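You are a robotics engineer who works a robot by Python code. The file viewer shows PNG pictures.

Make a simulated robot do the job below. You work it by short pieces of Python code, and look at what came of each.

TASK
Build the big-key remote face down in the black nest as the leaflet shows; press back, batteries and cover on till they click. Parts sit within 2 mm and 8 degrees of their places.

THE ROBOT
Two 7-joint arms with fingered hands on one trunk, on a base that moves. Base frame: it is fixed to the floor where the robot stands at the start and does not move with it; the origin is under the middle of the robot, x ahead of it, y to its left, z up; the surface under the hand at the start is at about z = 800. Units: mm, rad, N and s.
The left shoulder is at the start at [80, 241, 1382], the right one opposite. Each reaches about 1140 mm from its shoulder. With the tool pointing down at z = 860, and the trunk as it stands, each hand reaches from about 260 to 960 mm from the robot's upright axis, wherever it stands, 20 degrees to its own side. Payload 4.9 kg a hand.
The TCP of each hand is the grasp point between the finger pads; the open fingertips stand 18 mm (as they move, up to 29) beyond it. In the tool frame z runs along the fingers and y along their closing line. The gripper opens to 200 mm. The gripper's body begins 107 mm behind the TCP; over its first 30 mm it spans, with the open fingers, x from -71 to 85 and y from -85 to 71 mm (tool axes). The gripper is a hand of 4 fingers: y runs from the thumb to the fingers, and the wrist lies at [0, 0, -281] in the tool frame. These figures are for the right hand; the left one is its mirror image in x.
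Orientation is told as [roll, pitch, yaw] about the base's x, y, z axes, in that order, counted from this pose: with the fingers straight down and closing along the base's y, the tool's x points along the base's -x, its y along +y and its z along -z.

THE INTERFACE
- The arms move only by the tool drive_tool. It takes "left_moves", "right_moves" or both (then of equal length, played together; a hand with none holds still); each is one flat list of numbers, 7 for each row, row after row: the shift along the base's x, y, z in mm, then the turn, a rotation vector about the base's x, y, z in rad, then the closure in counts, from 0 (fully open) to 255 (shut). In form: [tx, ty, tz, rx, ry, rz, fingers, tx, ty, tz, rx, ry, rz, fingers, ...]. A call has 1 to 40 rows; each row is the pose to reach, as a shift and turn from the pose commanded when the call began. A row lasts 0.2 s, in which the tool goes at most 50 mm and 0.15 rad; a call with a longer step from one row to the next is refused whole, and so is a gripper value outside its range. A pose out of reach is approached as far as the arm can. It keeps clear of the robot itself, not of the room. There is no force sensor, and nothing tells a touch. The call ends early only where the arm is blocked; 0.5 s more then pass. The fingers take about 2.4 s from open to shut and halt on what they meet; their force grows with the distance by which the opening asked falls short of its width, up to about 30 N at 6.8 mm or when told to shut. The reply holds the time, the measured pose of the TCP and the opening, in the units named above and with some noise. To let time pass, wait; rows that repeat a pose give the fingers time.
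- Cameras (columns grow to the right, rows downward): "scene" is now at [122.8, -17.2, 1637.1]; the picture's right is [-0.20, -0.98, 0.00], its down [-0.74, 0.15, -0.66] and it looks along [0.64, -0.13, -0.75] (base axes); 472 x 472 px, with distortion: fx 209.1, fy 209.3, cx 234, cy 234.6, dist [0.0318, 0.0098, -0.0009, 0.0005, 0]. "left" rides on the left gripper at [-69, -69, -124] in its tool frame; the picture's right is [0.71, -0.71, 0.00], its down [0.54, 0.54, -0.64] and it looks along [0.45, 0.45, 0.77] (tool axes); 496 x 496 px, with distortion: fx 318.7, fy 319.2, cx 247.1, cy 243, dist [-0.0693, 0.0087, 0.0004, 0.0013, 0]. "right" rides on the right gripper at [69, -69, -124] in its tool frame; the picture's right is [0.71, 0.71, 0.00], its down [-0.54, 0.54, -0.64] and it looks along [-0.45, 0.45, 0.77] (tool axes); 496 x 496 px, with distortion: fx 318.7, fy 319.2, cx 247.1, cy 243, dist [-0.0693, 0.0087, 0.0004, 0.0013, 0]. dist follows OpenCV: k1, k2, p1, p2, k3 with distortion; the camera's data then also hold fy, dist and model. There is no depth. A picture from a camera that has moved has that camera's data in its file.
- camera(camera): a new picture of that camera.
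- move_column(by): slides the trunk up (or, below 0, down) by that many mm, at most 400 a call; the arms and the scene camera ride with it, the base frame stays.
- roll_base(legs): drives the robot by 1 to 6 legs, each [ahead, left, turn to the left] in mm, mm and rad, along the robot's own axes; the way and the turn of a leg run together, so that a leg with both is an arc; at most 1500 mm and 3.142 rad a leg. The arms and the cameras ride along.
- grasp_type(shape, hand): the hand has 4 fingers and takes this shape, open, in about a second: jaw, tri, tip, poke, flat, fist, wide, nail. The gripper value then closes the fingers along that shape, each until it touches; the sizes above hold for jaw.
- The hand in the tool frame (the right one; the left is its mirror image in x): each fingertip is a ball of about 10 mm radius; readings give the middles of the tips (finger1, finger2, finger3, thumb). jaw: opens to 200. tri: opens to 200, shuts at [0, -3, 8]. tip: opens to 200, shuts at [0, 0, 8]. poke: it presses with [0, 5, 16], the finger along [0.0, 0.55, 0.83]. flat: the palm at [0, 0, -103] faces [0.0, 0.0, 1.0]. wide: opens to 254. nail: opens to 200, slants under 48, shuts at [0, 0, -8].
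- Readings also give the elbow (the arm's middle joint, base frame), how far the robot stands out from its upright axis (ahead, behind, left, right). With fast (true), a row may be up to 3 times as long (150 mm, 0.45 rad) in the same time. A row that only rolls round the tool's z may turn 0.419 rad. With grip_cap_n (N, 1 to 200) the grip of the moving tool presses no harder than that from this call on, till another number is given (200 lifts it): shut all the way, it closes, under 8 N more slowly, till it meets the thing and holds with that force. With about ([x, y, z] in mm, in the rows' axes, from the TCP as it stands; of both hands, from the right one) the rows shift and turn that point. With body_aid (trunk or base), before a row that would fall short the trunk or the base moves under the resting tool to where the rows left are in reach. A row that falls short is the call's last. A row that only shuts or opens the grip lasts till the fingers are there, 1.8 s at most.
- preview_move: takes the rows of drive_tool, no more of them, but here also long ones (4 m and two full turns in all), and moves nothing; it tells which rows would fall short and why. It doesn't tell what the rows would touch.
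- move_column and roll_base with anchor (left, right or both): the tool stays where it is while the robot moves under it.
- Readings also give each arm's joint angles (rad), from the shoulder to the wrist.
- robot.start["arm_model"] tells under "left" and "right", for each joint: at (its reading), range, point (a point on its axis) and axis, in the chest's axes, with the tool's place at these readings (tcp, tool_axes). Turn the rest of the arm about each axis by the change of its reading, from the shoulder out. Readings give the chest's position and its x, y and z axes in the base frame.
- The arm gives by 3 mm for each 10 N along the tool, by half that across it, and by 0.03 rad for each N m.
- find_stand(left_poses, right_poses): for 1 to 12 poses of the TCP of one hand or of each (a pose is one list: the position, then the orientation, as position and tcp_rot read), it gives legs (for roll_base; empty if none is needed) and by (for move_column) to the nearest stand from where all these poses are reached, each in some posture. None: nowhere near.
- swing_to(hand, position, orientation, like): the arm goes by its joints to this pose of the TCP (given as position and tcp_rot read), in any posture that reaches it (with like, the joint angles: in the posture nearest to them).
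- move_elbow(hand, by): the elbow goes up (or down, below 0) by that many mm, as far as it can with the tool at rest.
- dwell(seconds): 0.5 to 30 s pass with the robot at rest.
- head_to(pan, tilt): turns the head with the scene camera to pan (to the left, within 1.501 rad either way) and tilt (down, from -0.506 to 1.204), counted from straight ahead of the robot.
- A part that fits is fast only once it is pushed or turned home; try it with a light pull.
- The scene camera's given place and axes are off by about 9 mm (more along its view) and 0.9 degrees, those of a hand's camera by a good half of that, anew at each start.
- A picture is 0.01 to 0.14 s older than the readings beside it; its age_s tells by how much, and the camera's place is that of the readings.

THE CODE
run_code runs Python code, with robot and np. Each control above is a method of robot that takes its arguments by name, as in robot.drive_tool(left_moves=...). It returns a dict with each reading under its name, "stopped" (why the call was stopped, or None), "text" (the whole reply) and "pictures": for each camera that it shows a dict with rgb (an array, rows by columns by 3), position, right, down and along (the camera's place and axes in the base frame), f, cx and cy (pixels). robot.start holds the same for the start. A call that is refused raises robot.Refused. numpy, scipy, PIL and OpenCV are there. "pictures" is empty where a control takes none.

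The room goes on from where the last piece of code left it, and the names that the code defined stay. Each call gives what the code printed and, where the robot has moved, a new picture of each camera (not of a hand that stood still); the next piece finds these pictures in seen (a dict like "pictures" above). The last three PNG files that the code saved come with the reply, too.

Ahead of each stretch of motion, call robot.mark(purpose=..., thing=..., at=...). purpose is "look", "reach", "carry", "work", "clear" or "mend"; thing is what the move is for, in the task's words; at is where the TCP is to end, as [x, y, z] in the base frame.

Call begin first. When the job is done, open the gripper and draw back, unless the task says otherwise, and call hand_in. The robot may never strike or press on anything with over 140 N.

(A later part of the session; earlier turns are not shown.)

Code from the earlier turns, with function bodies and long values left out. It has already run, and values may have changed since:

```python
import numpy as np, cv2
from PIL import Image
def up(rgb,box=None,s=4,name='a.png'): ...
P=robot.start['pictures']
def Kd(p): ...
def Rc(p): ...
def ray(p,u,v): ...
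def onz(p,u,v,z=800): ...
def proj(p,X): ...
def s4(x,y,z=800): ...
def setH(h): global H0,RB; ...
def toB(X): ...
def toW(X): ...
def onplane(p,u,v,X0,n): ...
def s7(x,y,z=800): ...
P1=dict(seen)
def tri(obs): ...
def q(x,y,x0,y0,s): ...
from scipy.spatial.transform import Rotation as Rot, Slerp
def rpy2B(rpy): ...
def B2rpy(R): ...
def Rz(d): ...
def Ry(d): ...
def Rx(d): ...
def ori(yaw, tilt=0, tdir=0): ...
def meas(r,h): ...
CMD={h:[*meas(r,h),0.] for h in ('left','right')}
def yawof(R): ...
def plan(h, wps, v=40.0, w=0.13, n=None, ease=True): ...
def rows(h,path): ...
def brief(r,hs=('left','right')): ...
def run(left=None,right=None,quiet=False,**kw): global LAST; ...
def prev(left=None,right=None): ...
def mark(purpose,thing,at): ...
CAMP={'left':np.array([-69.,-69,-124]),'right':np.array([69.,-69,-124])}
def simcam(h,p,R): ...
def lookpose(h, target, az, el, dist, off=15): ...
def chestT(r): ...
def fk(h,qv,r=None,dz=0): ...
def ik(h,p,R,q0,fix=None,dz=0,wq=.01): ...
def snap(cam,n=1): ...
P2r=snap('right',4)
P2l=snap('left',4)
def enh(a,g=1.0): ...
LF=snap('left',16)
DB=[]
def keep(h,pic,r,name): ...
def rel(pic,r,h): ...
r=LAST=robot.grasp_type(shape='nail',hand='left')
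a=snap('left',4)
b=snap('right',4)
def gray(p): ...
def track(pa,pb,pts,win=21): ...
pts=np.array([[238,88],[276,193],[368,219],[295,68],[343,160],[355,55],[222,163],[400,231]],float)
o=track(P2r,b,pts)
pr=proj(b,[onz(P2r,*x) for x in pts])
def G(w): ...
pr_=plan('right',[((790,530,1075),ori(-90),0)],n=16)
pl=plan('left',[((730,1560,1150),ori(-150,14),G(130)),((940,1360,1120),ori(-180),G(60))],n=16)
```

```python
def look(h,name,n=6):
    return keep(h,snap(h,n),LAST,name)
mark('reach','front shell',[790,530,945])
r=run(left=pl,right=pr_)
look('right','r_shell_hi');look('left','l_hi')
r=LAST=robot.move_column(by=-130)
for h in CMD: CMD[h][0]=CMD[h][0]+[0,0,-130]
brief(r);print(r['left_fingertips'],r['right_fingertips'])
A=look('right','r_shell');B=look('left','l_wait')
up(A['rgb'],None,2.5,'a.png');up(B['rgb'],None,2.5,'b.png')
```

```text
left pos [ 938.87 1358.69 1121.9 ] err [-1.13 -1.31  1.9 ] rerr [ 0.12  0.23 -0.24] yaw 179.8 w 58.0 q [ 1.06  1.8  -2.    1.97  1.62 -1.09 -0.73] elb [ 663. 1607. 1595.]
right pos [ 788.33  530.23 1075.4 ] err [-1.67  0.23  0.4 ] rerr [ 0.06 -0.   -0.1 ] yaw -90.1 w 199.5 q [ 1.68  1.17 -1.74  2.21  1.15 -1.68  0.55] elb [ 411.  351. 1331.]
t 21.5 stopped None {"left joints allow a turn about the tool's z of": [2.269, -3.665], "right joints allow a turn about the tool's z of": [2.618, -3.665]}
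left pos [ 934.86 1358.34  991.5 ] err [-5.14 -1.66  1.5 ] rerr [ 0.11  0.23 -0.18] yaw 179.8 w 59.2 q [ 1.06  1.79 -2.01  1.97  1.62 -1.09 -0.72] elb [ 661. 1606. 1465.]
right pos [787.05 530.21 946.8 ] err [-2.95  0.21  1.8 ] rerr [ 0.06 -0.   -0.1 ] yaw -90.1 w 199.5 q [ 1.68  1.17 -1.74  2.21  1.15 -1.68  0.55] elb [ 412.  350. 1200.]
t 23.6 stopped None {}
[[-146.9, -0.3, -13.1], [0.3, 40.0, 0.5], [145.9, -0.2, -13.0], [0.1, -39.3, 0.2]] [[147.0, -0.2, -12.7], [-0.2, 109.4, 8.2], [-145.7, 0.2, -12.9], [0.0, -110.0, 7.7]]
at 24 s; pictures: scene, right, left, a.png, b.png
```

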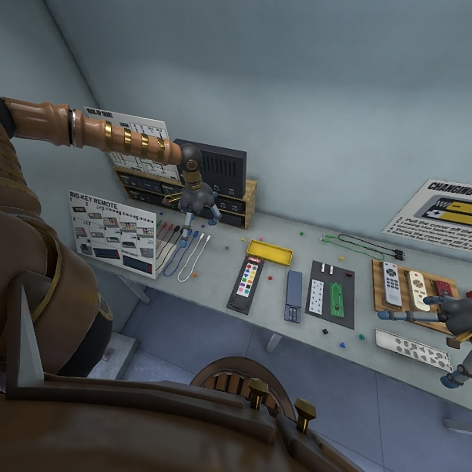

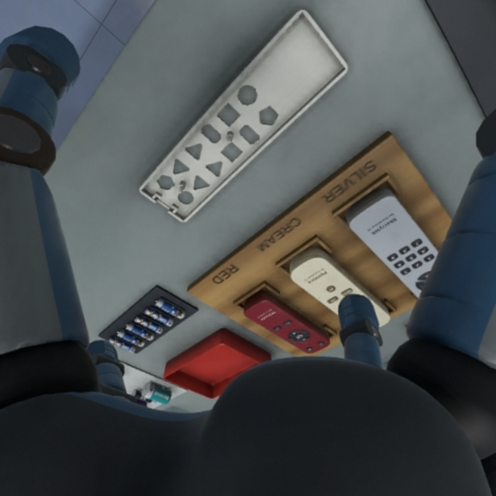

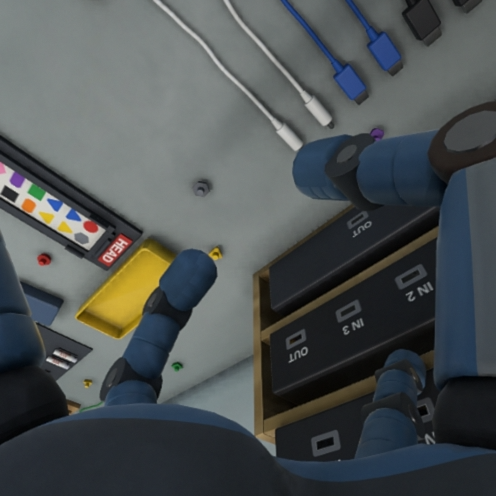

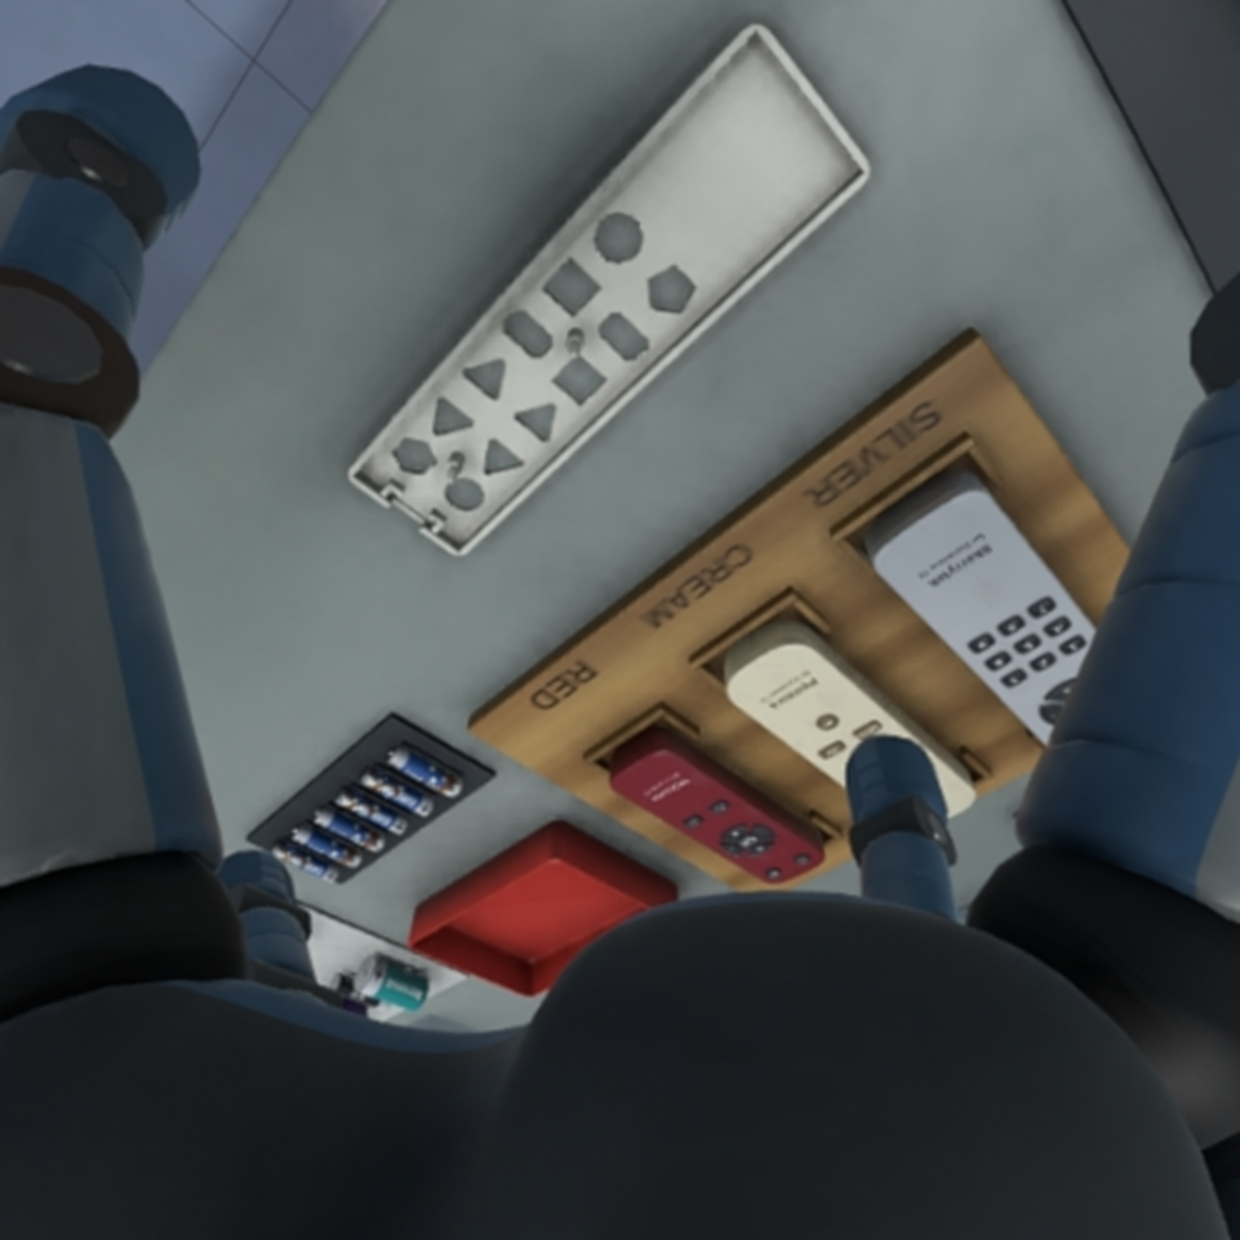

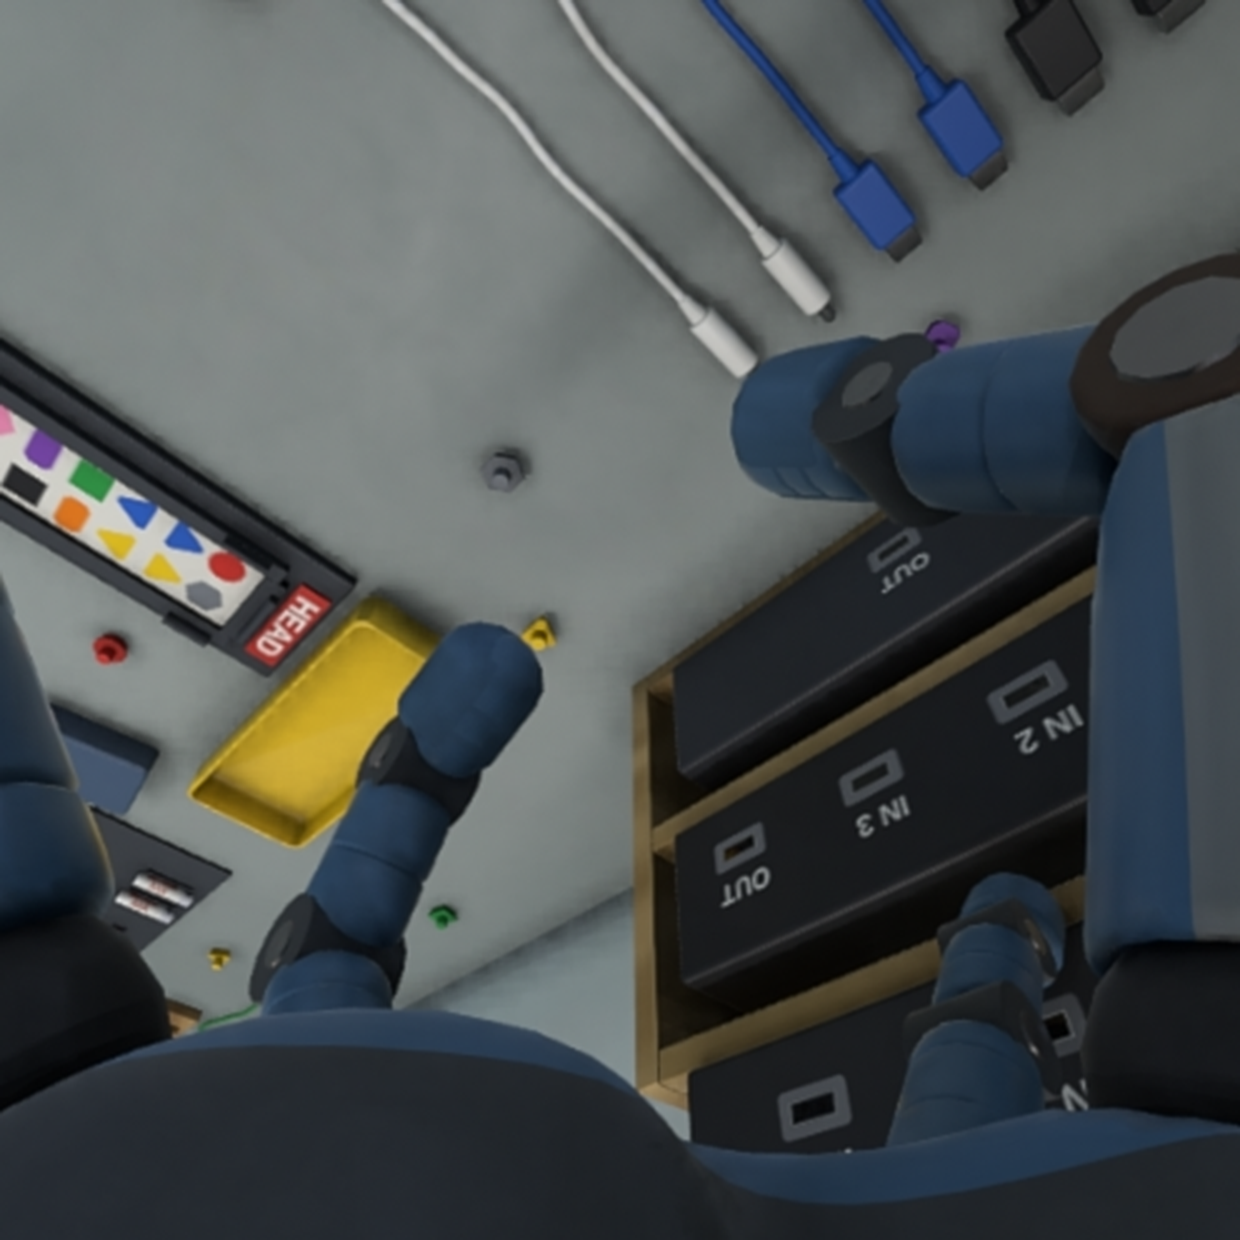

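```python
s40,c40=np.sin(np.radians(40)),np.cos(np.radians(40));k2=np.sqrt(.5)
CAMR={'right':np.array([[k2,k2,0],[-c40*k2,c40*k2,-s40],[-s40*k2,s40*k2,c40]]).T,'left':np.array([[k2,-k2,0],[c40*k2,c40*k2,-s40],[s40*k2,s40*k2,c40]]).T}
def addold(h,pic,name):
    d=dict(pic);d.update(h=h,name=name,p=None,R=None,cp=None);d['rgb']=np.asarray(d['rgb'],float);DB.append(d);return d
addold('right',P['right'],'r_start');addold('right',P1['right'],'r_p1');addold('right',P2r,'r_p2');addold('left',P1['left'],'l_p1');addold('left',P2l,'l_p2')
def byname(n): return [d for d in DB if d['name']==n][-1]
HE={'left':np.zeros(6),'right':np.zeros(6)}   # mount correction: shift (tool axes, mm), turn (tool axes, rad)
def toolpose(d):
    U,_,V=np.linalg.svd(RB.T@Rc(d));R=U@V@CAMR[d['h']].T
    return toB(d['position'])-R@CAMP[d['h']],R
def campose(d,he=None,dev=None):
    he=HE[d['h']] if he is None else he
    p,R=toolpose(d);dev=d.get('dev') if dev is None else dev
    if dev is not None: p=p+dev[:3];R=Rot.from_rotvec(dev[3:]).as_matrix()@R
    return p+R@(CAMP[d['h']]+he[:3]),R@Rot.from_rotvec(he[3:]).as_matrix()@CAMR[d['h']]
KH,DH=Kd(P['right'])
def pjc(Xc):
    x=Xc[...,0]/Xc[...,2];y=Xc[...,1]/Xc[...,2];r2=x*x+y*y;k1,k2_,p1,p2,_=DH;f=1+k1*r2+k2_*r2*r2
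    return np.stack([KH[0,0]*(x*f+2*p1*x*y+p2*(r2+2*x*x))+KH[0,2],KH[1,1]*(y*f+p1*(r2+2*y*y)+2*p2*x*y)+KH[1,2]],-1)
def pj(d,X,cp=None):
    c,R=cp or campose(d);return pjc((np.array(X,float)-c)@R)
def rayc(uv):
    uv=np.array(uv,float);n=cv2.undistortPointsIter(uv.reshape(-1,1,2),KH,DH,None,None,(3,50,1e-9))[:,0]
    return np.c_[n,np.ones(len(n))].reshape(uv.shape[:-1]+(3,))
def bz(d,uv,z):
    c,R=campose(d);v=rayc(uv)@R.T;return c+v*((z-c[2])/v[...,2:3])
def orthoarr(d,cn,ct,hn,ht,z,s):
    # up = +n, left = +t
    n=cn+hn-(np.arange(int(2*hn*s))+.5)/s;t=ct+ht-(np.arange(int(2*ht*s))+.5)/s
    X=np.stack([*np.meshgrid(n,t,indexing='ij'),np.full((len(n),len(t)),float(z))],-1)
    uv=pj(d,X).astype(np.float32)
    return cv2.remap(np.asarray(d['rgb'],np.float32),uv[...,0],uv[...,1],cv2.INTER_CUBIC),X
def ortho(d,cn,ct,hn,ht,z,s=6,grid=10,g=.8,pts=None,polys=None):
    im,X=orthoarr(d,cn,ct,hn,ht,z,s);im=np.clip(im,0,255)
    im=np.ascontiguousarray((np.clip(im/max(np.percentile(im,99.5),60),0,1)**g*255).astype(np.uint8))
    f=lambda n,t:(int(round(((ct+ht-t)*s-.5)*16)),int(round(((cn+hn-n)*s-.5)*16)))
    if grid:
        for n in np.arange(np.ceil((cn-hn)/grid)*grid,cn+hn,grid):
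            y=f(n,ct)[1]//16;cv2.line(im,(0,y),(8,y),(255,255,0),1);cv2.putText(im,'%d'%n,(9,y+4),0,.38,(255,255,0),1,16)
            for t in np.arange(np.ceil((ct-ht)/grid)*grid,ct+ht,grid): cv2.circle(im,f(n,t),12,(255,255,0),-1,16,4)
        for t in np.arange(np.ceil((ct-ht)/grid)*grid,ct+ht,grid):
            x=f(cn,t)[0]//16;cv2.line(im,(x,0),(x,8),(255,255,0),1);cv2.putText(im,'%d'%t,(x-14,20),0,.38,(255,255,0),1,16)
    def gp(Xs):
        Xs=np.atleast_2d(np.array(Xs,float))
        if Xs.shape[1]==3:
            c=campose(d)[0];Xs=c+(Xs-c)*((z-c[2])/(Xs[:,2:3]-c[2]))
        return [f(x[0],x[1]) for x in Xs]
    if pts is not None:
        for x in gp(pts): cv2.circle(im,x,32,(255,0,255),-1,16,4)
    for pl_ in polys or []: cv2.polylines(im,[np.array(gp(pl_),np.int32)],True,(255,0,255),1,16,4)
    return im
def save(ims,name='a.png',ax=1):
    if not isinstance(ims,list): ims=[ims]
    m=max(i.shape[1-ax] for i in ims)
    ims=[np.pad(i,((0,m-i.shape[0] if ax==1 else 3),(0,3 if ax==1 else m-i.shape[1]),(0,0))) for i in ims]
    Image.fromarray(np.concatenate(ims,ax).astype(np.uint8)).save(name)
save([ortho(byname(n),788,522,42,120,802,6) for n in ('r_start','r_shell_hi','r_shell')],'a.png',0)
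save([ortho(byname(n),850,1112,150,50,806,4) for n in ('l_p1','l_p2','l_wait','r_hi')],'b.png',1)
for d in DB:
    if d['p'] is not None:
        p,R=toolpose(d);print(d['name'],p-d['p'],np.degrees(Rot.from_matrix(R@d['R'].T).as_rotvec()),p-d['cp'])
```

```text
r_hi [ 0.2   0.97 -0.71] [-0.07  0.01  0.03] [-0.69  1.26 -0.51]
r_shell_hi [0.7  0.77 0.71] [-0.14 -0.01  0.02] [-0.97  1.    1.11]
l_hi [ 0.83  0.83 -0.35] [-0.02 -0.04  0.06] [-0.3  -0.48  1.55]
r_shell [ 0.59  0.35 -0.8 ] [-0.12  0.07  0.11] [-2.35  0.56  1.  ]
l_wait [ 1.94  3.08 -0.6 ] [0.06 0.02 0.05] [-3.19  1.42  0.9 ]
at 24 s; pictures: a.png, b.png
```

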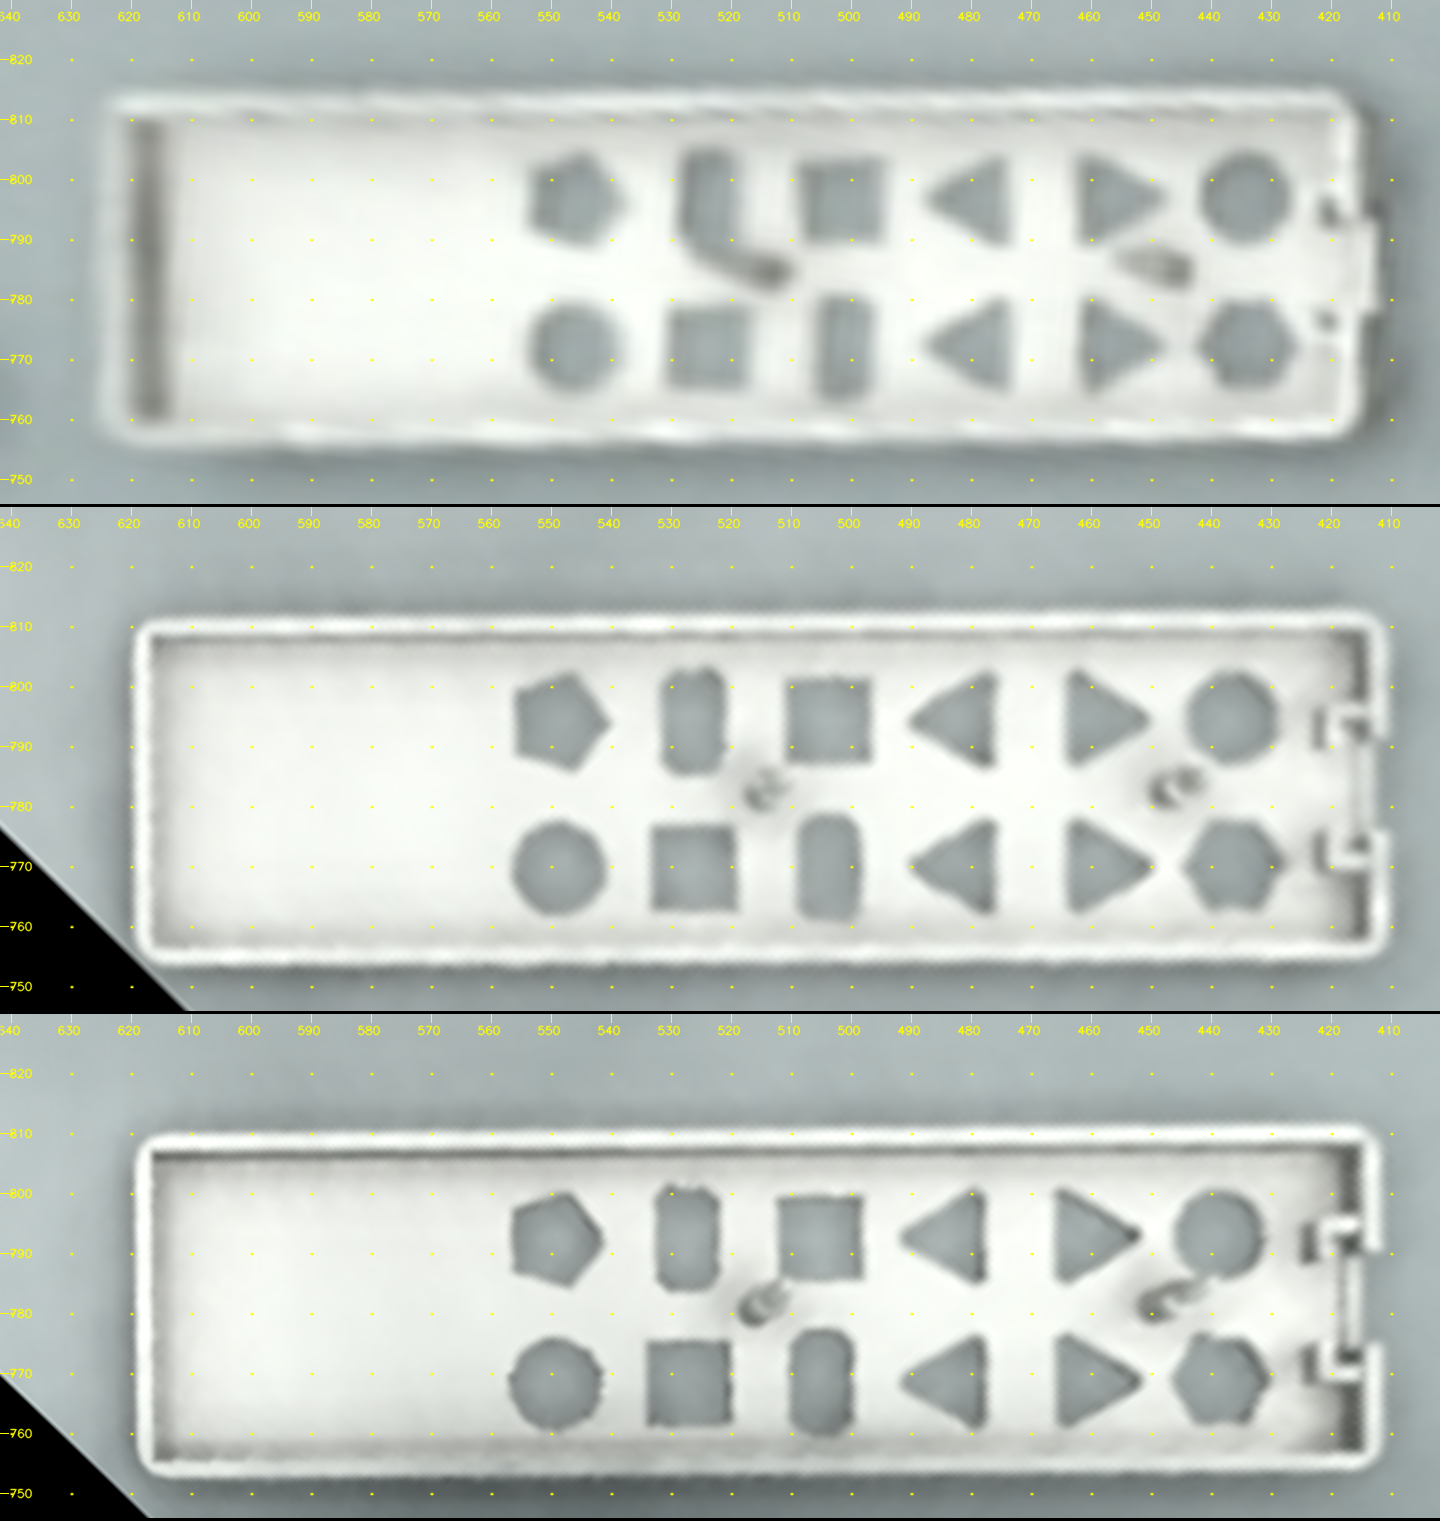

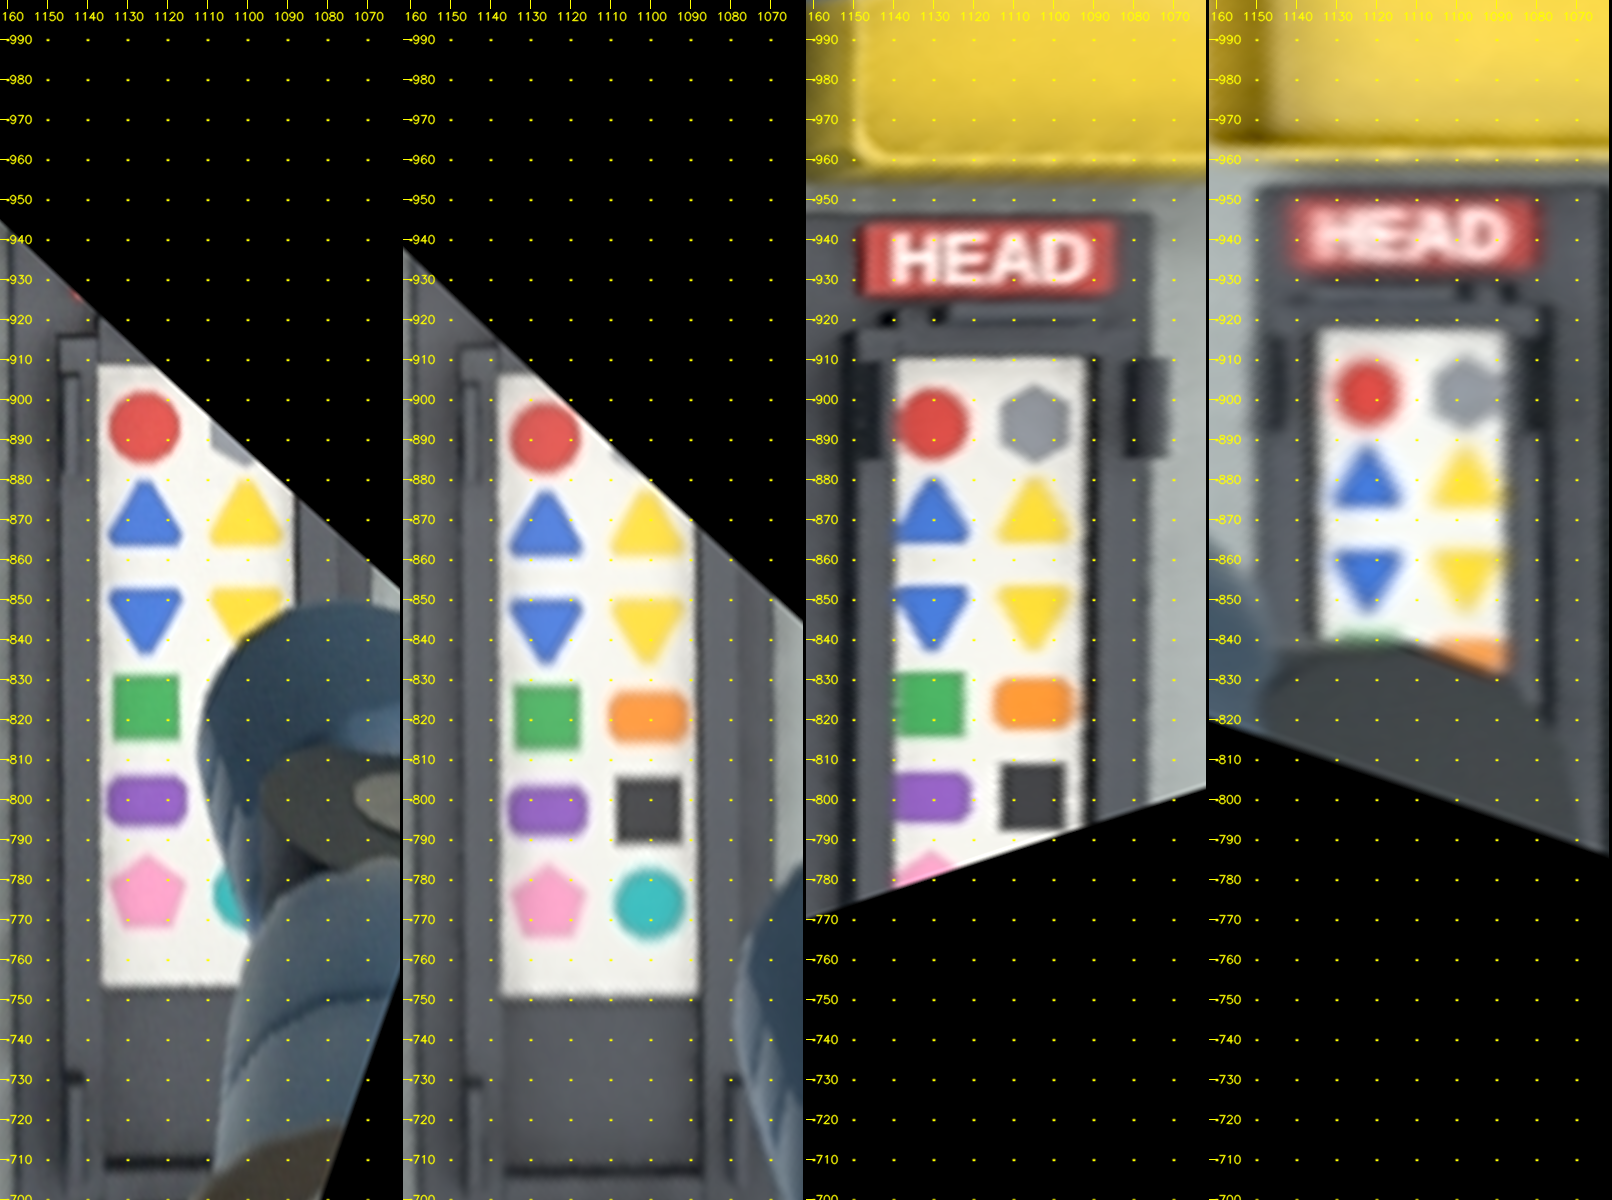

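```python
def handmask(d):
    # 255 where the picture is free of the hand (rough model from the fingertip readings)
    if 'mask' in d: return d['mask']
    m=np.full((496,496),255,np.uint8);m[345:]=0;m[150:,:62]=0;m[150:,432:]=0;m[290:,:95]=0;m[290:,395:]=0
    tips=d.get('tips')
    if tips is None: tips=np.array([[110,0,8],[0,110,8],[-110,0,8],[0,-110,8.]])
    for t in tips:
        u=np.array([t[0],t[1],0.]);rr=np.linalg.norm(u);u/=max(rr,1e-6)
        if rr<1e-6: continue
        # finger as chain: tip, knuckle, root
        k=u*max(58,min(rr*0.5+45,120))+[0,0,t[2]-48 if rr<130 else -55];chain=[np.array(t,float),k,u*62+[0,0,-105]]
        for a,b in zip(chain[:-1],chain[1:]):
            for s in np.linspace(0,1,12):
                Xc=(a+(b-a)*s-CAMP[d['h']])@CAMR[d['h']]
                if Xc[2]>15 and np.abs(Xc[:2]/Xc[2]).max()<1.6:
                    uv=pjc(Xc);cv2.circle(m,(int(uv[0]),int(uv[1])),int(319*19/Xc[2]),0,-1)
    d['mask']=m;return m
def visible(d,X,r=10):
    c,R=campose(d);Xs=np.array(X)+np.array([[0,0,0],[r,r,0],[r,-r,0],[-r,r,0],[-r,-r,0]]);Xc=(Xs-c)@R
    if Xc[:,2].min()<30 or np.abs(Xc[:,:2]/Xc[:,2:]).max()>1.1: return False
    uv=pjc(Xc)
    if uv.min()<2 or uv.max()>493: return False
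    return bool(handmask(d)[uv[:,1].astype(int),uv[:,0].astype(int)].min()>0)
def match(da,Xa,db,Xb=None,r=11,sr=10,s=3):
    Xb=Xa if Xb is None else Xb
    T,_=orthoarr(da,Xa[0],Xa[1],r,r,Xa[2],s);I,_=orthoarr(db,Xb[0],Xb[1],r+sr,r+sr,Xb[2],s)
    ra=np.linalg.norm(campose(da)[0]-Xa)/319*s;rb=np.linalg.norm(campose(db)[0]-Xb)/319*s
    sg=.8*np.sqrt(abs(ra*ra-rb*rb))
    if sg>.3:
        if ra<rb: T=cv2.GaussianBlur(T,(0,0),sg)
        else: I=cv2.GaussianBlur(I,(0,0),sg)
    M=cv2.matchTemplate(I,T,cv2.TM_CCOEFF_NORMED);j,i=np.unravel_index(M.argmax(),M.shape)
    if min(i,j)<1 or max(i,j)>M.shape[0]-2: return None,0
    dx=(M[j,i-1]-M[j,i+1])/(2*(M[j,i-1]-2*M[j,i]+M[j,i+1]));dy=(M[j-1,i]-M[j+1,i])/(2*(M[j-1,i]-2*M[j,i]+M[j+1,i]))
    return np.array([Xb[0]-(j+dy-sr*s)/s,Xb[1]-(i+dx-sr*s)/s,Xb[2]]),M[j,i]
FE={}  # name -> dict(X, ref, refuv, obs{picname:uv}, r)
def addfeat(name,d,X,r=11,z=None): FE[name]=dict(X=np.array(X,float),ref=d,uv=pj(d,X),obs={d['name']:pj(d,X)},r=r,z=z)
def observe(d,names=None,thr=.88,sr=10,verbose=False):
    n=0
    for k in names or FE:
        f=FE[k]
        if f.get('off') or d is f['ref'] or not visible(d,f['X'],f['r']*.8): continue
        X,sc=match(f['ref'],bz(f['ref'],f['uv'],f['X'][2]),d,f['X'],r=f['r'],sr=sr)
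        if sc>thr: f['obs'][d['name']]=pj(d,X);n+=1
        else: f['obs'].pop(d['name'],None)
        if verbose: print(k,None if X is None else X-f['X'],round(float(sc),2))
    return n
d=byname('r_shell')
for i,t in enumerate([438.5,460.5,483,505,527,549.5]):
    for j,n in enumerate([793,768.5]): addfeat('hole%d%d'%(i,j),d,[n,t,801.5],10.5)
d=byname('l_p2')
for i,n in enumerate([890.5,867.5,844,820.5,797,774]):
    for j,t in enumerate([1126,1100.5]):
        if i<2 and j==1: addfeat('pr%d%d'%(i,j),byname('l_wait'),[n+3.5,t+4.5,806],10.5)
        else: addfeat('pr%d%d'%(i,j),d,[n,t,806],10.5)
addfeat('head',byname('l_wait'),[935,1116,806],12)
save([ortho(byname(n),950,780,260,200,802,1.8,grid=50) for n in ('r_p1','r_hi')],'a.png',1)
save([ortho(byname(n),930,1360,220,200,802,1.8,grid=50) for n in ('l_p1','l_wait')],'b.png',1)
save([ortho(byname(n),870,430,200,300,802,1.4,grid=50) for n in ('r_start','r_shell')],'c.png',1)
```

```text
at 24 s; pictures: a.png, b.png, c.png
```

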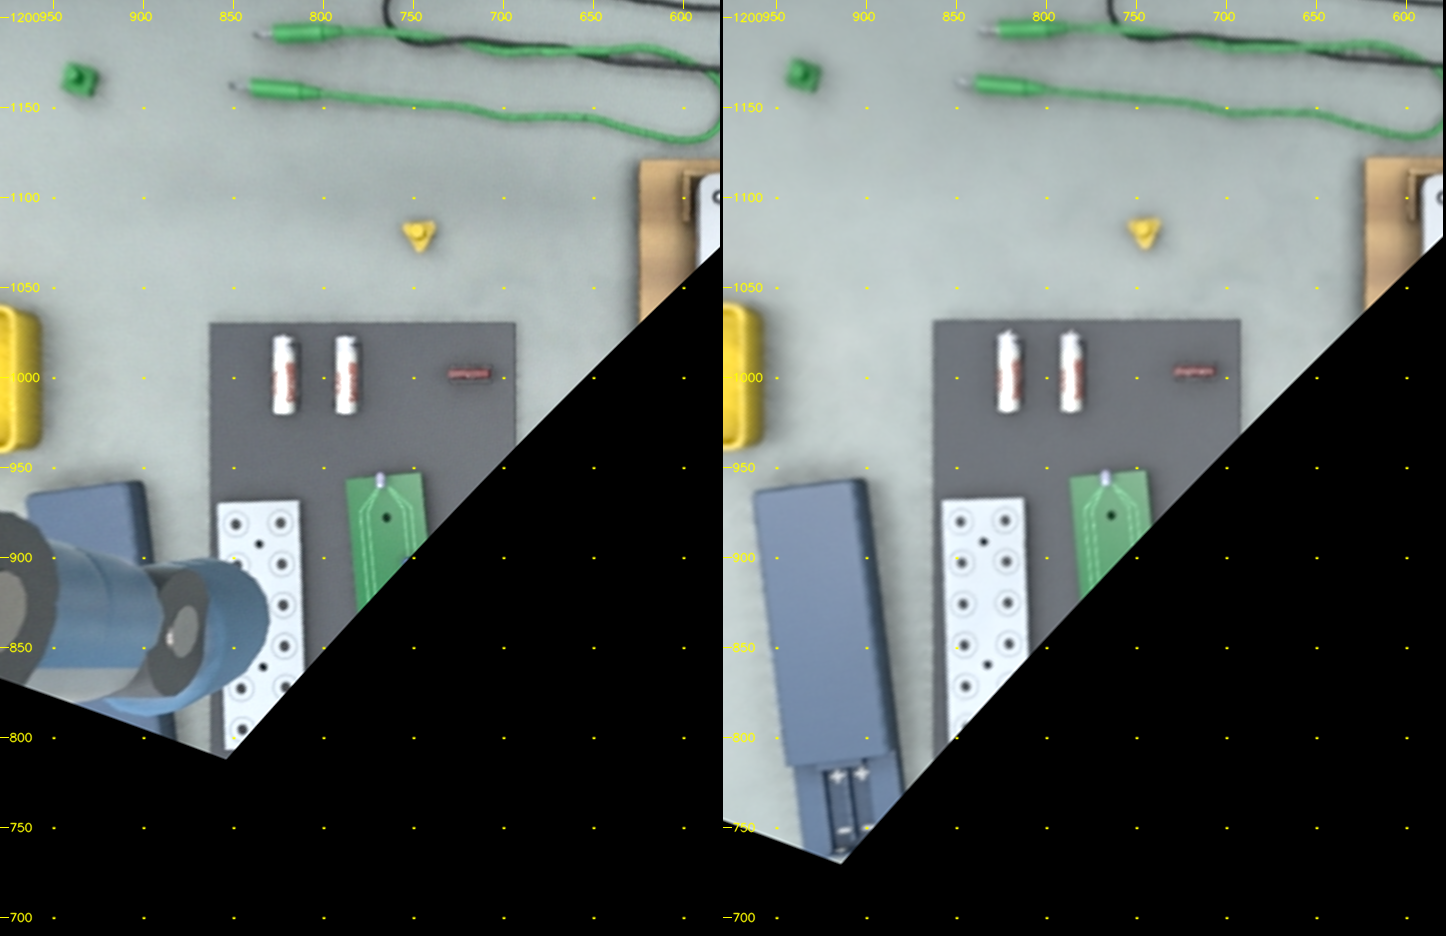

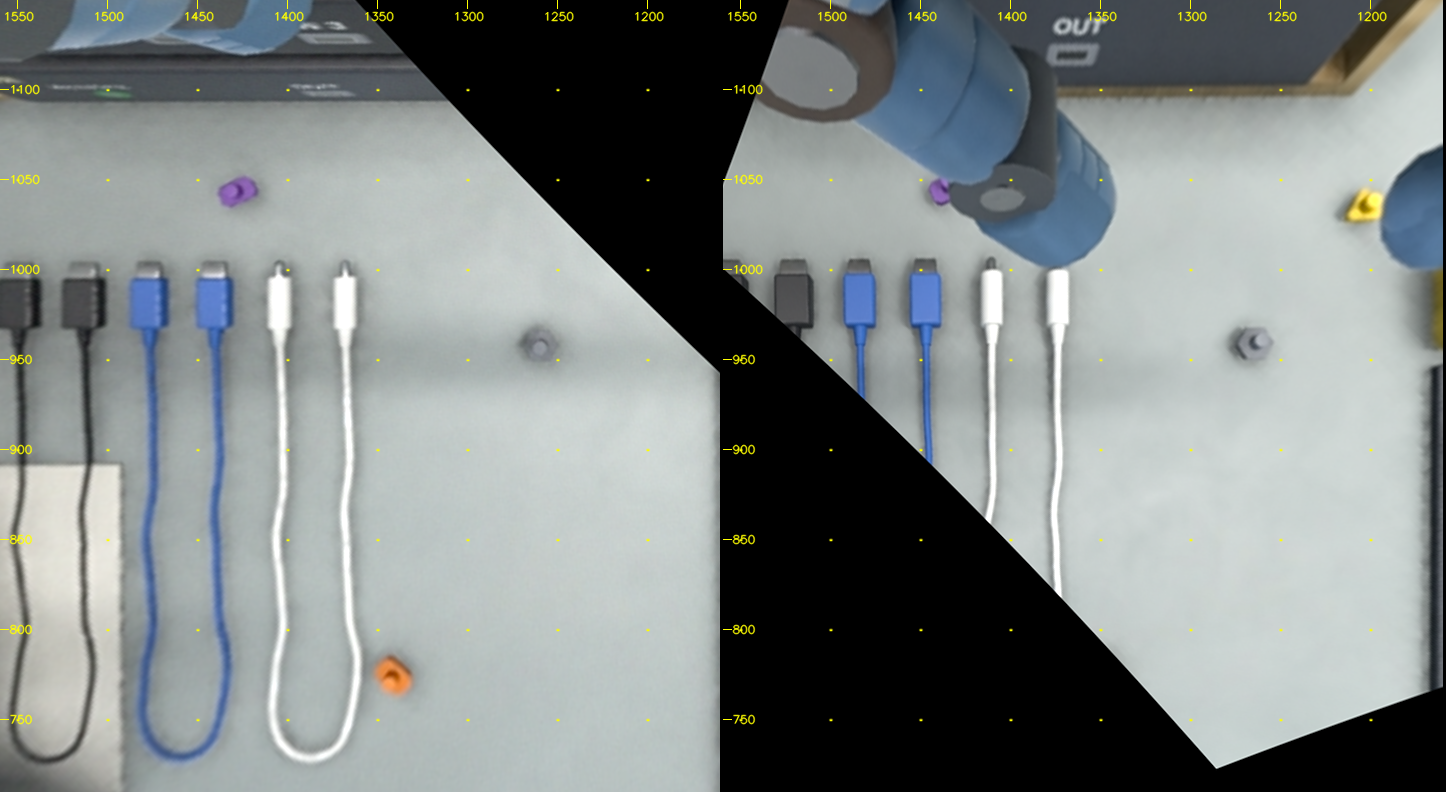

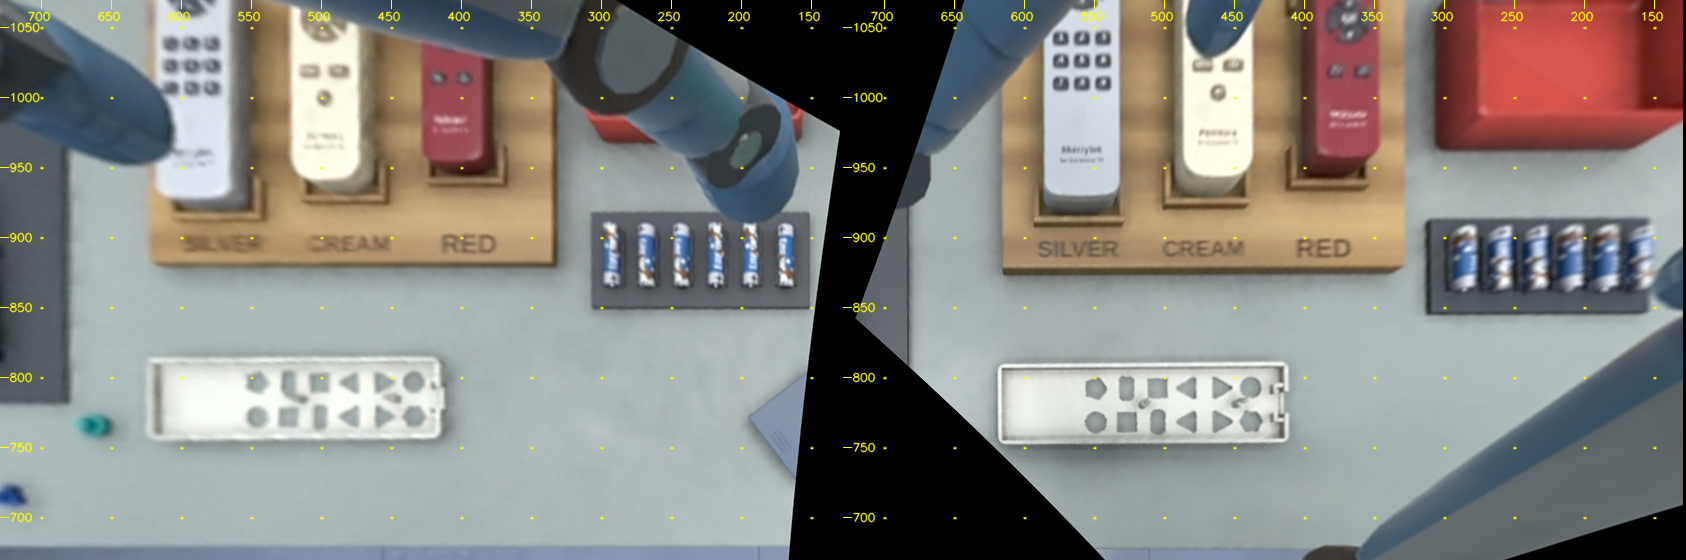

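```python
d=byname('r_shell')
for k,X in dict(tS=[895,575,808],tS2=[895,550,808],tC=[895,485,808],tC2=[895,458,808],tR=[895,388,808],bp0=[848,310,803],bp1=[913,310,803]).items(): addfeat(k,d,bz(d,pj(d,[X[0],X[1],802]),X[2]),11)
d=byname('r_p1')
for k,X in dict(pad0=[1030,863,802],pad1=[1030,693,802],bh=[922,765,805],led=[943,768,805],m0=[919,848,804],m1=[919,823,804],m2=[896,823,804],kg=[1166,935,804],ky=[1079,747,804],b0=[1000,821,807],b1=[1000,787,807],win=[1002,719,805],gp0=[1160,835,803],gp1=[1191,820,803],wb=[1121,623,808]).items(): addfeat(k,d,bz(d,pj(d,[X[0],X[1],802]),X[2]),14)
d=byname('l_p1')
for k,X in dict(kgr=[957,1260,804],kp=[1043,1427,804],ko=[774,1341,804],w0=[995,1368,804],w1=[995,1405,804],w0b=[960,1368,804],w1b=[960,1405,804],bl0=[965,1441,804],bl1=[965,1477,804],lf=[892,1493,801],wl=[733,1388,802],bll=[733,1460,802]).items(): addfeat(k,d,bz(d,pj(d,[X[0],X[1],802]),X[2]),13)
d=byname('r_hi')
for k,uv in dict(kr=(432.5,124),kpk=(367.5,218.5),ky2=(399.5,231)).items(): addfeat(k,d,bz(d,uv,804),13)
for d in DB: print(d['name'],observe(d,sr=14))
from scipy.sparse import lil_matrix
SP,SR=0.6,np.radians(.06)
def BA(verbose=True,sp=None,sr_=None):
    sp=sp or SP;sr_=sr_ or SR
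    fs=[k for k in FE if len(FE[k]['obs'])>1];ds=[d for d in DB if any(d['name'] in FE[k]['obs'] for k in fs)]
    di={d['name']:i for i,d in enumerate(ds)}
    oi=np.array([(di[n],j) for j,k in enumerate(fs) for n in FE[k]['obs']]);ouv=np.array([FE[k]['obs'][n] for k in fs for n in FE[k]['obs']])
    TP=[toolpose(d) for d in ds];p0=np.array([t[0] for t in TP]);R0=np.array([t[1] for t in TP]);hi=np.array([0 if d['h']=='left' else 1 for d in ds])
    CP=np.array([CAMP['left'],CAMP['right']]);CR=np.array([CAMR['left'],CAMR['right']])
    nd,nf=len(ds),len(fs);sc=np.r_[1,1,1,.003,.003,.003]
    x0=np.r_[HE['left']/sc,HE['right']/sc,np.concatenate([d.get('dev',np.zeros(6))/sc for d in ds]),np.concatenate([FE[k]['X'] for k in fs])]
    wd=np.array([np.r_[[1/sp]*3,[1/sr_]*3]*(.3 if d['name']=='r_start' else 1) for d in ds])
    zi=[j for j,k in enumerate(fs) if FE[k].get('z') is not None];zv=np.array([FE[fs[j]]['z'] for j in zi]).reshape(-1,2)
    wo=np.array([FE[k].get('wt',1.) for k in fs])[oi[:,1]]
    def res(x,raw=False):
        he=x[:12].reshape(2,6)*sc;dev=x[12:12+6*nd].reshape(nd,6)*sc;X=x[12+6*nd:].reshape(nf,3)
        R=Rot.from_rotvec(dev[:,3:]).as_matrix()@R0;p=p0+dev[:,:3]
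        c=p+np.einsum('nij,nj->ni',R,(CP+he[:,:3])[hi]);Rr=R@(Rot.from_rotvec(he[:,3:]).as_matrix()@CR)[hi]
        e=pjc(np.einsum('ni,nij->nj',X[oi[:,1]]-c[oi[:,0]],Rr[oi[:,0]]))-ouv
        if raw: return e
        e=e/.25*wo[:,None];a=np.linalg.norm(e,axis=1,keepdims=True)+1e-9;e=e*np.sqrt(4*np.log1p(a*a/4))/a
        return np.r_[e.ravel(),(dev*wd).ravel(),((he-HEP[0])/HEP[1]).ravel(),(X[zi,2]-zv[:,0])/zv[:,1],(X[:,2]-805)/30]
    no=len(oi);Sp=lil_matrix((2*no+6*nd+12+len(zi)+nf,len(x0)),dtype=int)
    for i,(a,b) in enumerate(oi):
        Sp[2*i:2*i+2,6*hi[a]:6*hi[a]+6]=1;Sp[2*i:2*i+2,12+6*a:18+6*a]=1;Sp[2*i:2*i+2,12+6*nd+3*b:15+6*nd+3*b]=1
    o=2*no
    for i in range(6*nd): Sp[o+i,12+i]=1
    o+=6*nd
    for i in range(12): Sp[o+i,i]=1
    o+=12
    for i,j in enumerate(zi): Sp[o+i,12+6*nd+3*j+2]=1
    o+=len(zi)
    for j in range(nf): Sp[o+j,12+6*nd+3*j+2]=1
    from scipy.optimize._numdiff import approx_derivative,group_columns
    Sp=Sp.tocsr();gc=group_columns(Sp);x=x0.copy();lam=1e-4;r0=res(x)
    for it in range(60):
        J=approx_derivative(res,x,method='2-point',abs_step=1e-4,sparsity=(Sp,gc));Hh=(J.T@J).toarray();g=J.T@r0
        while True:
            dx=-np.linalg.solve(Hh+lam*np.eye(len(x)),g);r1=res(x+dx)
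            if r1@r1<=r0@r0+1e-9 or lam>1e5: break
            lam*=10
        x=x+dx;dd=r0@r0-r1@r1;r0=r1;lam=max(lam/10,1e-5)
        if dd<1e-3: break
    sd=np.sqrt(np.diag(np.linalg.inv(Hh)))
    HE['left']=x[:6]*sc;HE['right']=x[6:12]*sc
    for i,d in enumerate(ds): d['dev']=x[12+6*i:18+6*i]*sc
    for j,k in enumerate(fs): FE[k]['X']=x[12+6*nd+3*j:15+6*nd+3*j].copy()
    e=np.linalg.norm(res(x,True),axis=1)
    u=np.r_[1,1,1,57.3,57.3,57.3]
    print('cost %.0f'%(r0@r0),'n',no,'med px %.2f'%np.median(e))
    for i,h in enumerate(HE): print(h,HE[h]*u,'+-',sd[6*i:6*i+6]*sc*u)
    if verbose:
        for i,d in list(enumerate(ds))[-(verbose if verbose>1 else 99):]:
            m=oi[:,0]==i;print(d['name'],m.sum(),'%.2f'%np.median(e[m]),d['dev']*u,'' if d['p'] is None else np.r_[d['p']-TP[i][0],np.degrees(Rot.from_matrix(d['R']@TP[i][1].T).as_rotvec())])
HEP=[np.zeros((2,6)),np.tile(np.r_[4,4,4,.008,.008,.008],(2,1))]
for k in ('kg','ky','b0','b1','win','gp0','gp1','kgr','kp','ko','w0','w1','w0b','w1b','bl0','bl1','wl','bll','kr','kpk','ky2','led'): FE[k]['wt']=.5
BA()
for k in FE: print(k,FE[k]['X'],len(FE[k]['obs']),end=' | ')
```

```text
r_hi 16
r_shell_hi 20
l_hi 12
r_shell 0
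l_wait 0
r_start 17
r_p1 1
r_p2 16
l_p1 0
l_p2 12
cost 28 n 152 med px 0.05
left [ 2.42  3.14  0.89  0.2  -0.51  0.2 ] +- [1.59 1.93 3.04 0.21 0.2  0.19]
right [ 2.96 -2.04 -4.31 -0.08  0.22 -0.31] +- [1.93 1.55 2.85 0.18 0.17 0.21]
r_hi 18 0.08 [-0.18  0.29  0.06  0.02  0.01  0.05] [-0.2  -0.97  0.71  0.07 -0.01 -0.03]
r_shell_hi 20 0.04 [-0.4  -0.27 -0.39 -0.    0.03  0.03] [-0.7  -0.77 -0.71  0.14  0.01 -0.02]
l_hi 12 0.05 [-0.36 -0.02 -0.22  0.01  0.02 -0.02] [-0.83 -0.83  0.35  0.02  0.04 -0.06]
r_shell 19 0.05 [ 0.35  0.28  0.33 -0.01 -0.01 -0.04] [-0.59 -0.35  0.8   0.12 -0.07 -0.11]
l_wait 3 0.04 [ 0.41 -0.02 -0.   -0.   -0.01  0.02] [-1.94 -3.08  0.6  -0.06 -0.02 -0.05]
r_start 17 0.07 [ 0.48 -0.57  1.08  0.02 -0.06  0.09] 
r_p1 16 0.06 [ 0.41 -0.34 -0.01 -0.02 -0.02 -0.01] 
r_p2 16 0.07 [-0.29  0.12  0.02  0.01  0.02 -0.03] 
l_p1 12 0.04 [-0.44 -0.02  0.12  0.    0.02  0.02] 
l_p2 19 0.05 [ 0.44  0.05  0.08 -0.   -0.03 -0.02] 
hole00 [794.92 438.14 797.2 ] 2 | hole01 [769.72 437.76 796.8 ] 3 | hole10 [794.93 460.64 796.89] 3 | hole11 [769.62 460.45 796.75] 3 | hole20 [794.84 483.81 796.71] 3 | hole21 [769.62 483.65 796.63] 3 | hole30 [794.7  506.52 796.89] 3 | hole31 [769.46 506.37 796.73] 3 | hole40 [794.79 529.1  796.38] 3 | hole41 [769.4  529.07 796.55] 3 | hole50 [794.71 552.45 796.57] 3 | hole51 [769.34 552.45 796.82] 3 | pr00 [ 890.5 1126.   806. ] 1 | pr01 [ 893.18 1101.59  802.57] 2 | pr10 [ 870.34 1128.    805.1 ] 2 | pr11 [ 870.16 1102.36  803.46] 2 | pr20 [ 846.9  1128.1   804.96] 2 | pr21 [ 846.83 1102.62  804.63] 3 | pr30 [ 823.58 1128.26  804.95] 2 | pr31 [ 820.5 1100.5  806. ] 1 | pr40 [ 800.36 1128.45  805.44] 2 | pr41 [ 797.  1100.5  806. ] 1 | pr50 [ 777.85 1128.71  806.34] 2 | pr51 [ 777.03 1102.95  804.25] 2 | head [ 933.88 1114.5   804.25]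 2 | tS [894.01 580.11 806.61] 3 | tS2 [894.28 555.06 806.23] 3 | tC [894.5  490.04 806.3 ] 3 | tC2 [894.61 463.04 806.28] 3 | tR [894.75 393.24 806.33] 3 | bp0 [853.05 303.8  795.46] 3 | bp1 [920.53 304.08 795.56] 2 | pad0 [1025.94  865.68  797.44] 4 | pad1 [1027.19  692.28  795.33] 4 | bh [917.48 762.82 806.64] 3 | led [938.78 765.08 809.82] 3 | m0 [913.87 846.51 805.19] 3 | m1 [914.3 820.5 807.5] 3 | m2 [890.96 820.95 806.02] 3 | kg [1164.41  939.71  797.54] 3 | ky [1075.01  745.98  804.3 ] 3 | b0 [995.2  819.07 806.77] 3 | b1 [995.5  785.21 806.27] 3 | win [997.46 716.59 810.69] 2 | gp0 [1157.07  835.62  801.77] 3 | gp1 [1189.22  821.29  800.05] 3 | wb [1118.94  621.31  800.69] 3 | kgr [ 958.87 1261.09  808.4 ] 2 | kp [1044.16 1427.71  802.64] 2 | ko [ 776.35 1342.86  800.94] 2 | w0 [ 996.17 1369.5   801.39] 2 | w1 [ 996.38 1405.54  803.23] 2 | w0b [ 961.66 1369.47  802.08] 3 | w1b [ 961.45 1406.19  801.7 ] 2 | bl0 [ 966.35 1443.29  799.33] 2 | bl1 [ 966.54 1479.11  799.6 ] 2 | lf [ 891.95 1498.35  794.23] 2 | wl [ 733.67 1390.9   797.47] 2 | bll [ 732.02 1464.75  794.4 ] 2 | kr [ 881.22 1020.07  804.  ] 1 | kpk [1062.94 1118.68  803.41] 3 | ky2 [1029.24 1196.31  805.57] 2 |
at 24 s; pictures: none, as the robot has not moved
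```

```python
for k in FE:
    if k.startswith('hole'): FE[k]['z']=(801,2.)
for k in ('pad0','pad1','bp0','bp1'): FE[k]['z']=(801.5,1.5)
FE['lf']['z']=(801,1.)
for d in DB: observe(d,sr=6)
BA(False)
def triH(obs):
    A=np.zeros((3,3));b=np.zeros(3);L=[]
    for d,uv in obs:
        c,R=campose(d);v=R@rayc(uv);v/=np.linalg.norm(v);M=np.eye(3)-np.outer(v,v);A+=M;b+=M@c;L.append((c,M))
    X=np.linalg.solve(A,b);return X,np.array([np.linalg.norm(M@(X-c)) for c,M in L])
for z,nm in ((815,'a.png'),(825,'b.png')):
    save([ortho(byname(n),1000,1060,70,115,z,3.2,grid=20) for n in ('r_hi','l_wait')],nm,1)
d=byname('l_wait')
def intool(d,uv,axis,val):
    he=HE[d['h']];c=CAMP[d['h']]+he[:3];v=Rot.from_rotvec(he[3:]).as_matrix()@CAMR[d['h']]@rayc(uv);return c+v*(val-c[axis])/v[axis]
def tool2px(h,X):
    he=HE[h];return pjc((np.array(X,float)-CAMP[h]-he[:3])@(Rot.from_rotvec(he[3:]).as_matrix()@CAMR[h]))
for uv in ((347,153),(476,130),(151,302),(112,376)): print(intool(d,uv,0,-12))
im=up(enh(d['rgb'],.7),(90,90,496,420),3.6,'c.png');im=np.array(im)
for t in d['tips']:
    for a in np.linspace(0,6.28,40):
        c=CAMP['left']+HE['left'][:3];v=(t-c)/np.linalg.norm(t-c);e1=np.cross(v,[0,0,1]);e1/=np.linalg.norm(e1);e2=np.cross(v,e1)
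        u=(tool2px('left',t+10*(np.cos(a)*e1+np.sin(a)*e2))-[89.5,89.5])*3.6;cv2.circle(im,(int(u[0]),int(u[1])),1,(255,255,0),-1)
save(im,'c.png')
```

```text
cost 36 n 156 med px 0.06
left [ 2.38  3.02 -1.46  0.12 -0.48  0.17] +- [1.47 1.73 2.04 0.19 0.18 0.13]
right [ 4.01 -2.19 -9.14 -0.1   0.15 -0.16] +- [1.38 1.45 1.29 0.17 0.15 0.12]
[-12.   -58.   -24.44]
[-12.   -85.36 -54.39]
[-12.    60.6  -18.58]
[-12.    80.35 -52.36]
at 24 s; pictures: a.png, b.png, c.png
```

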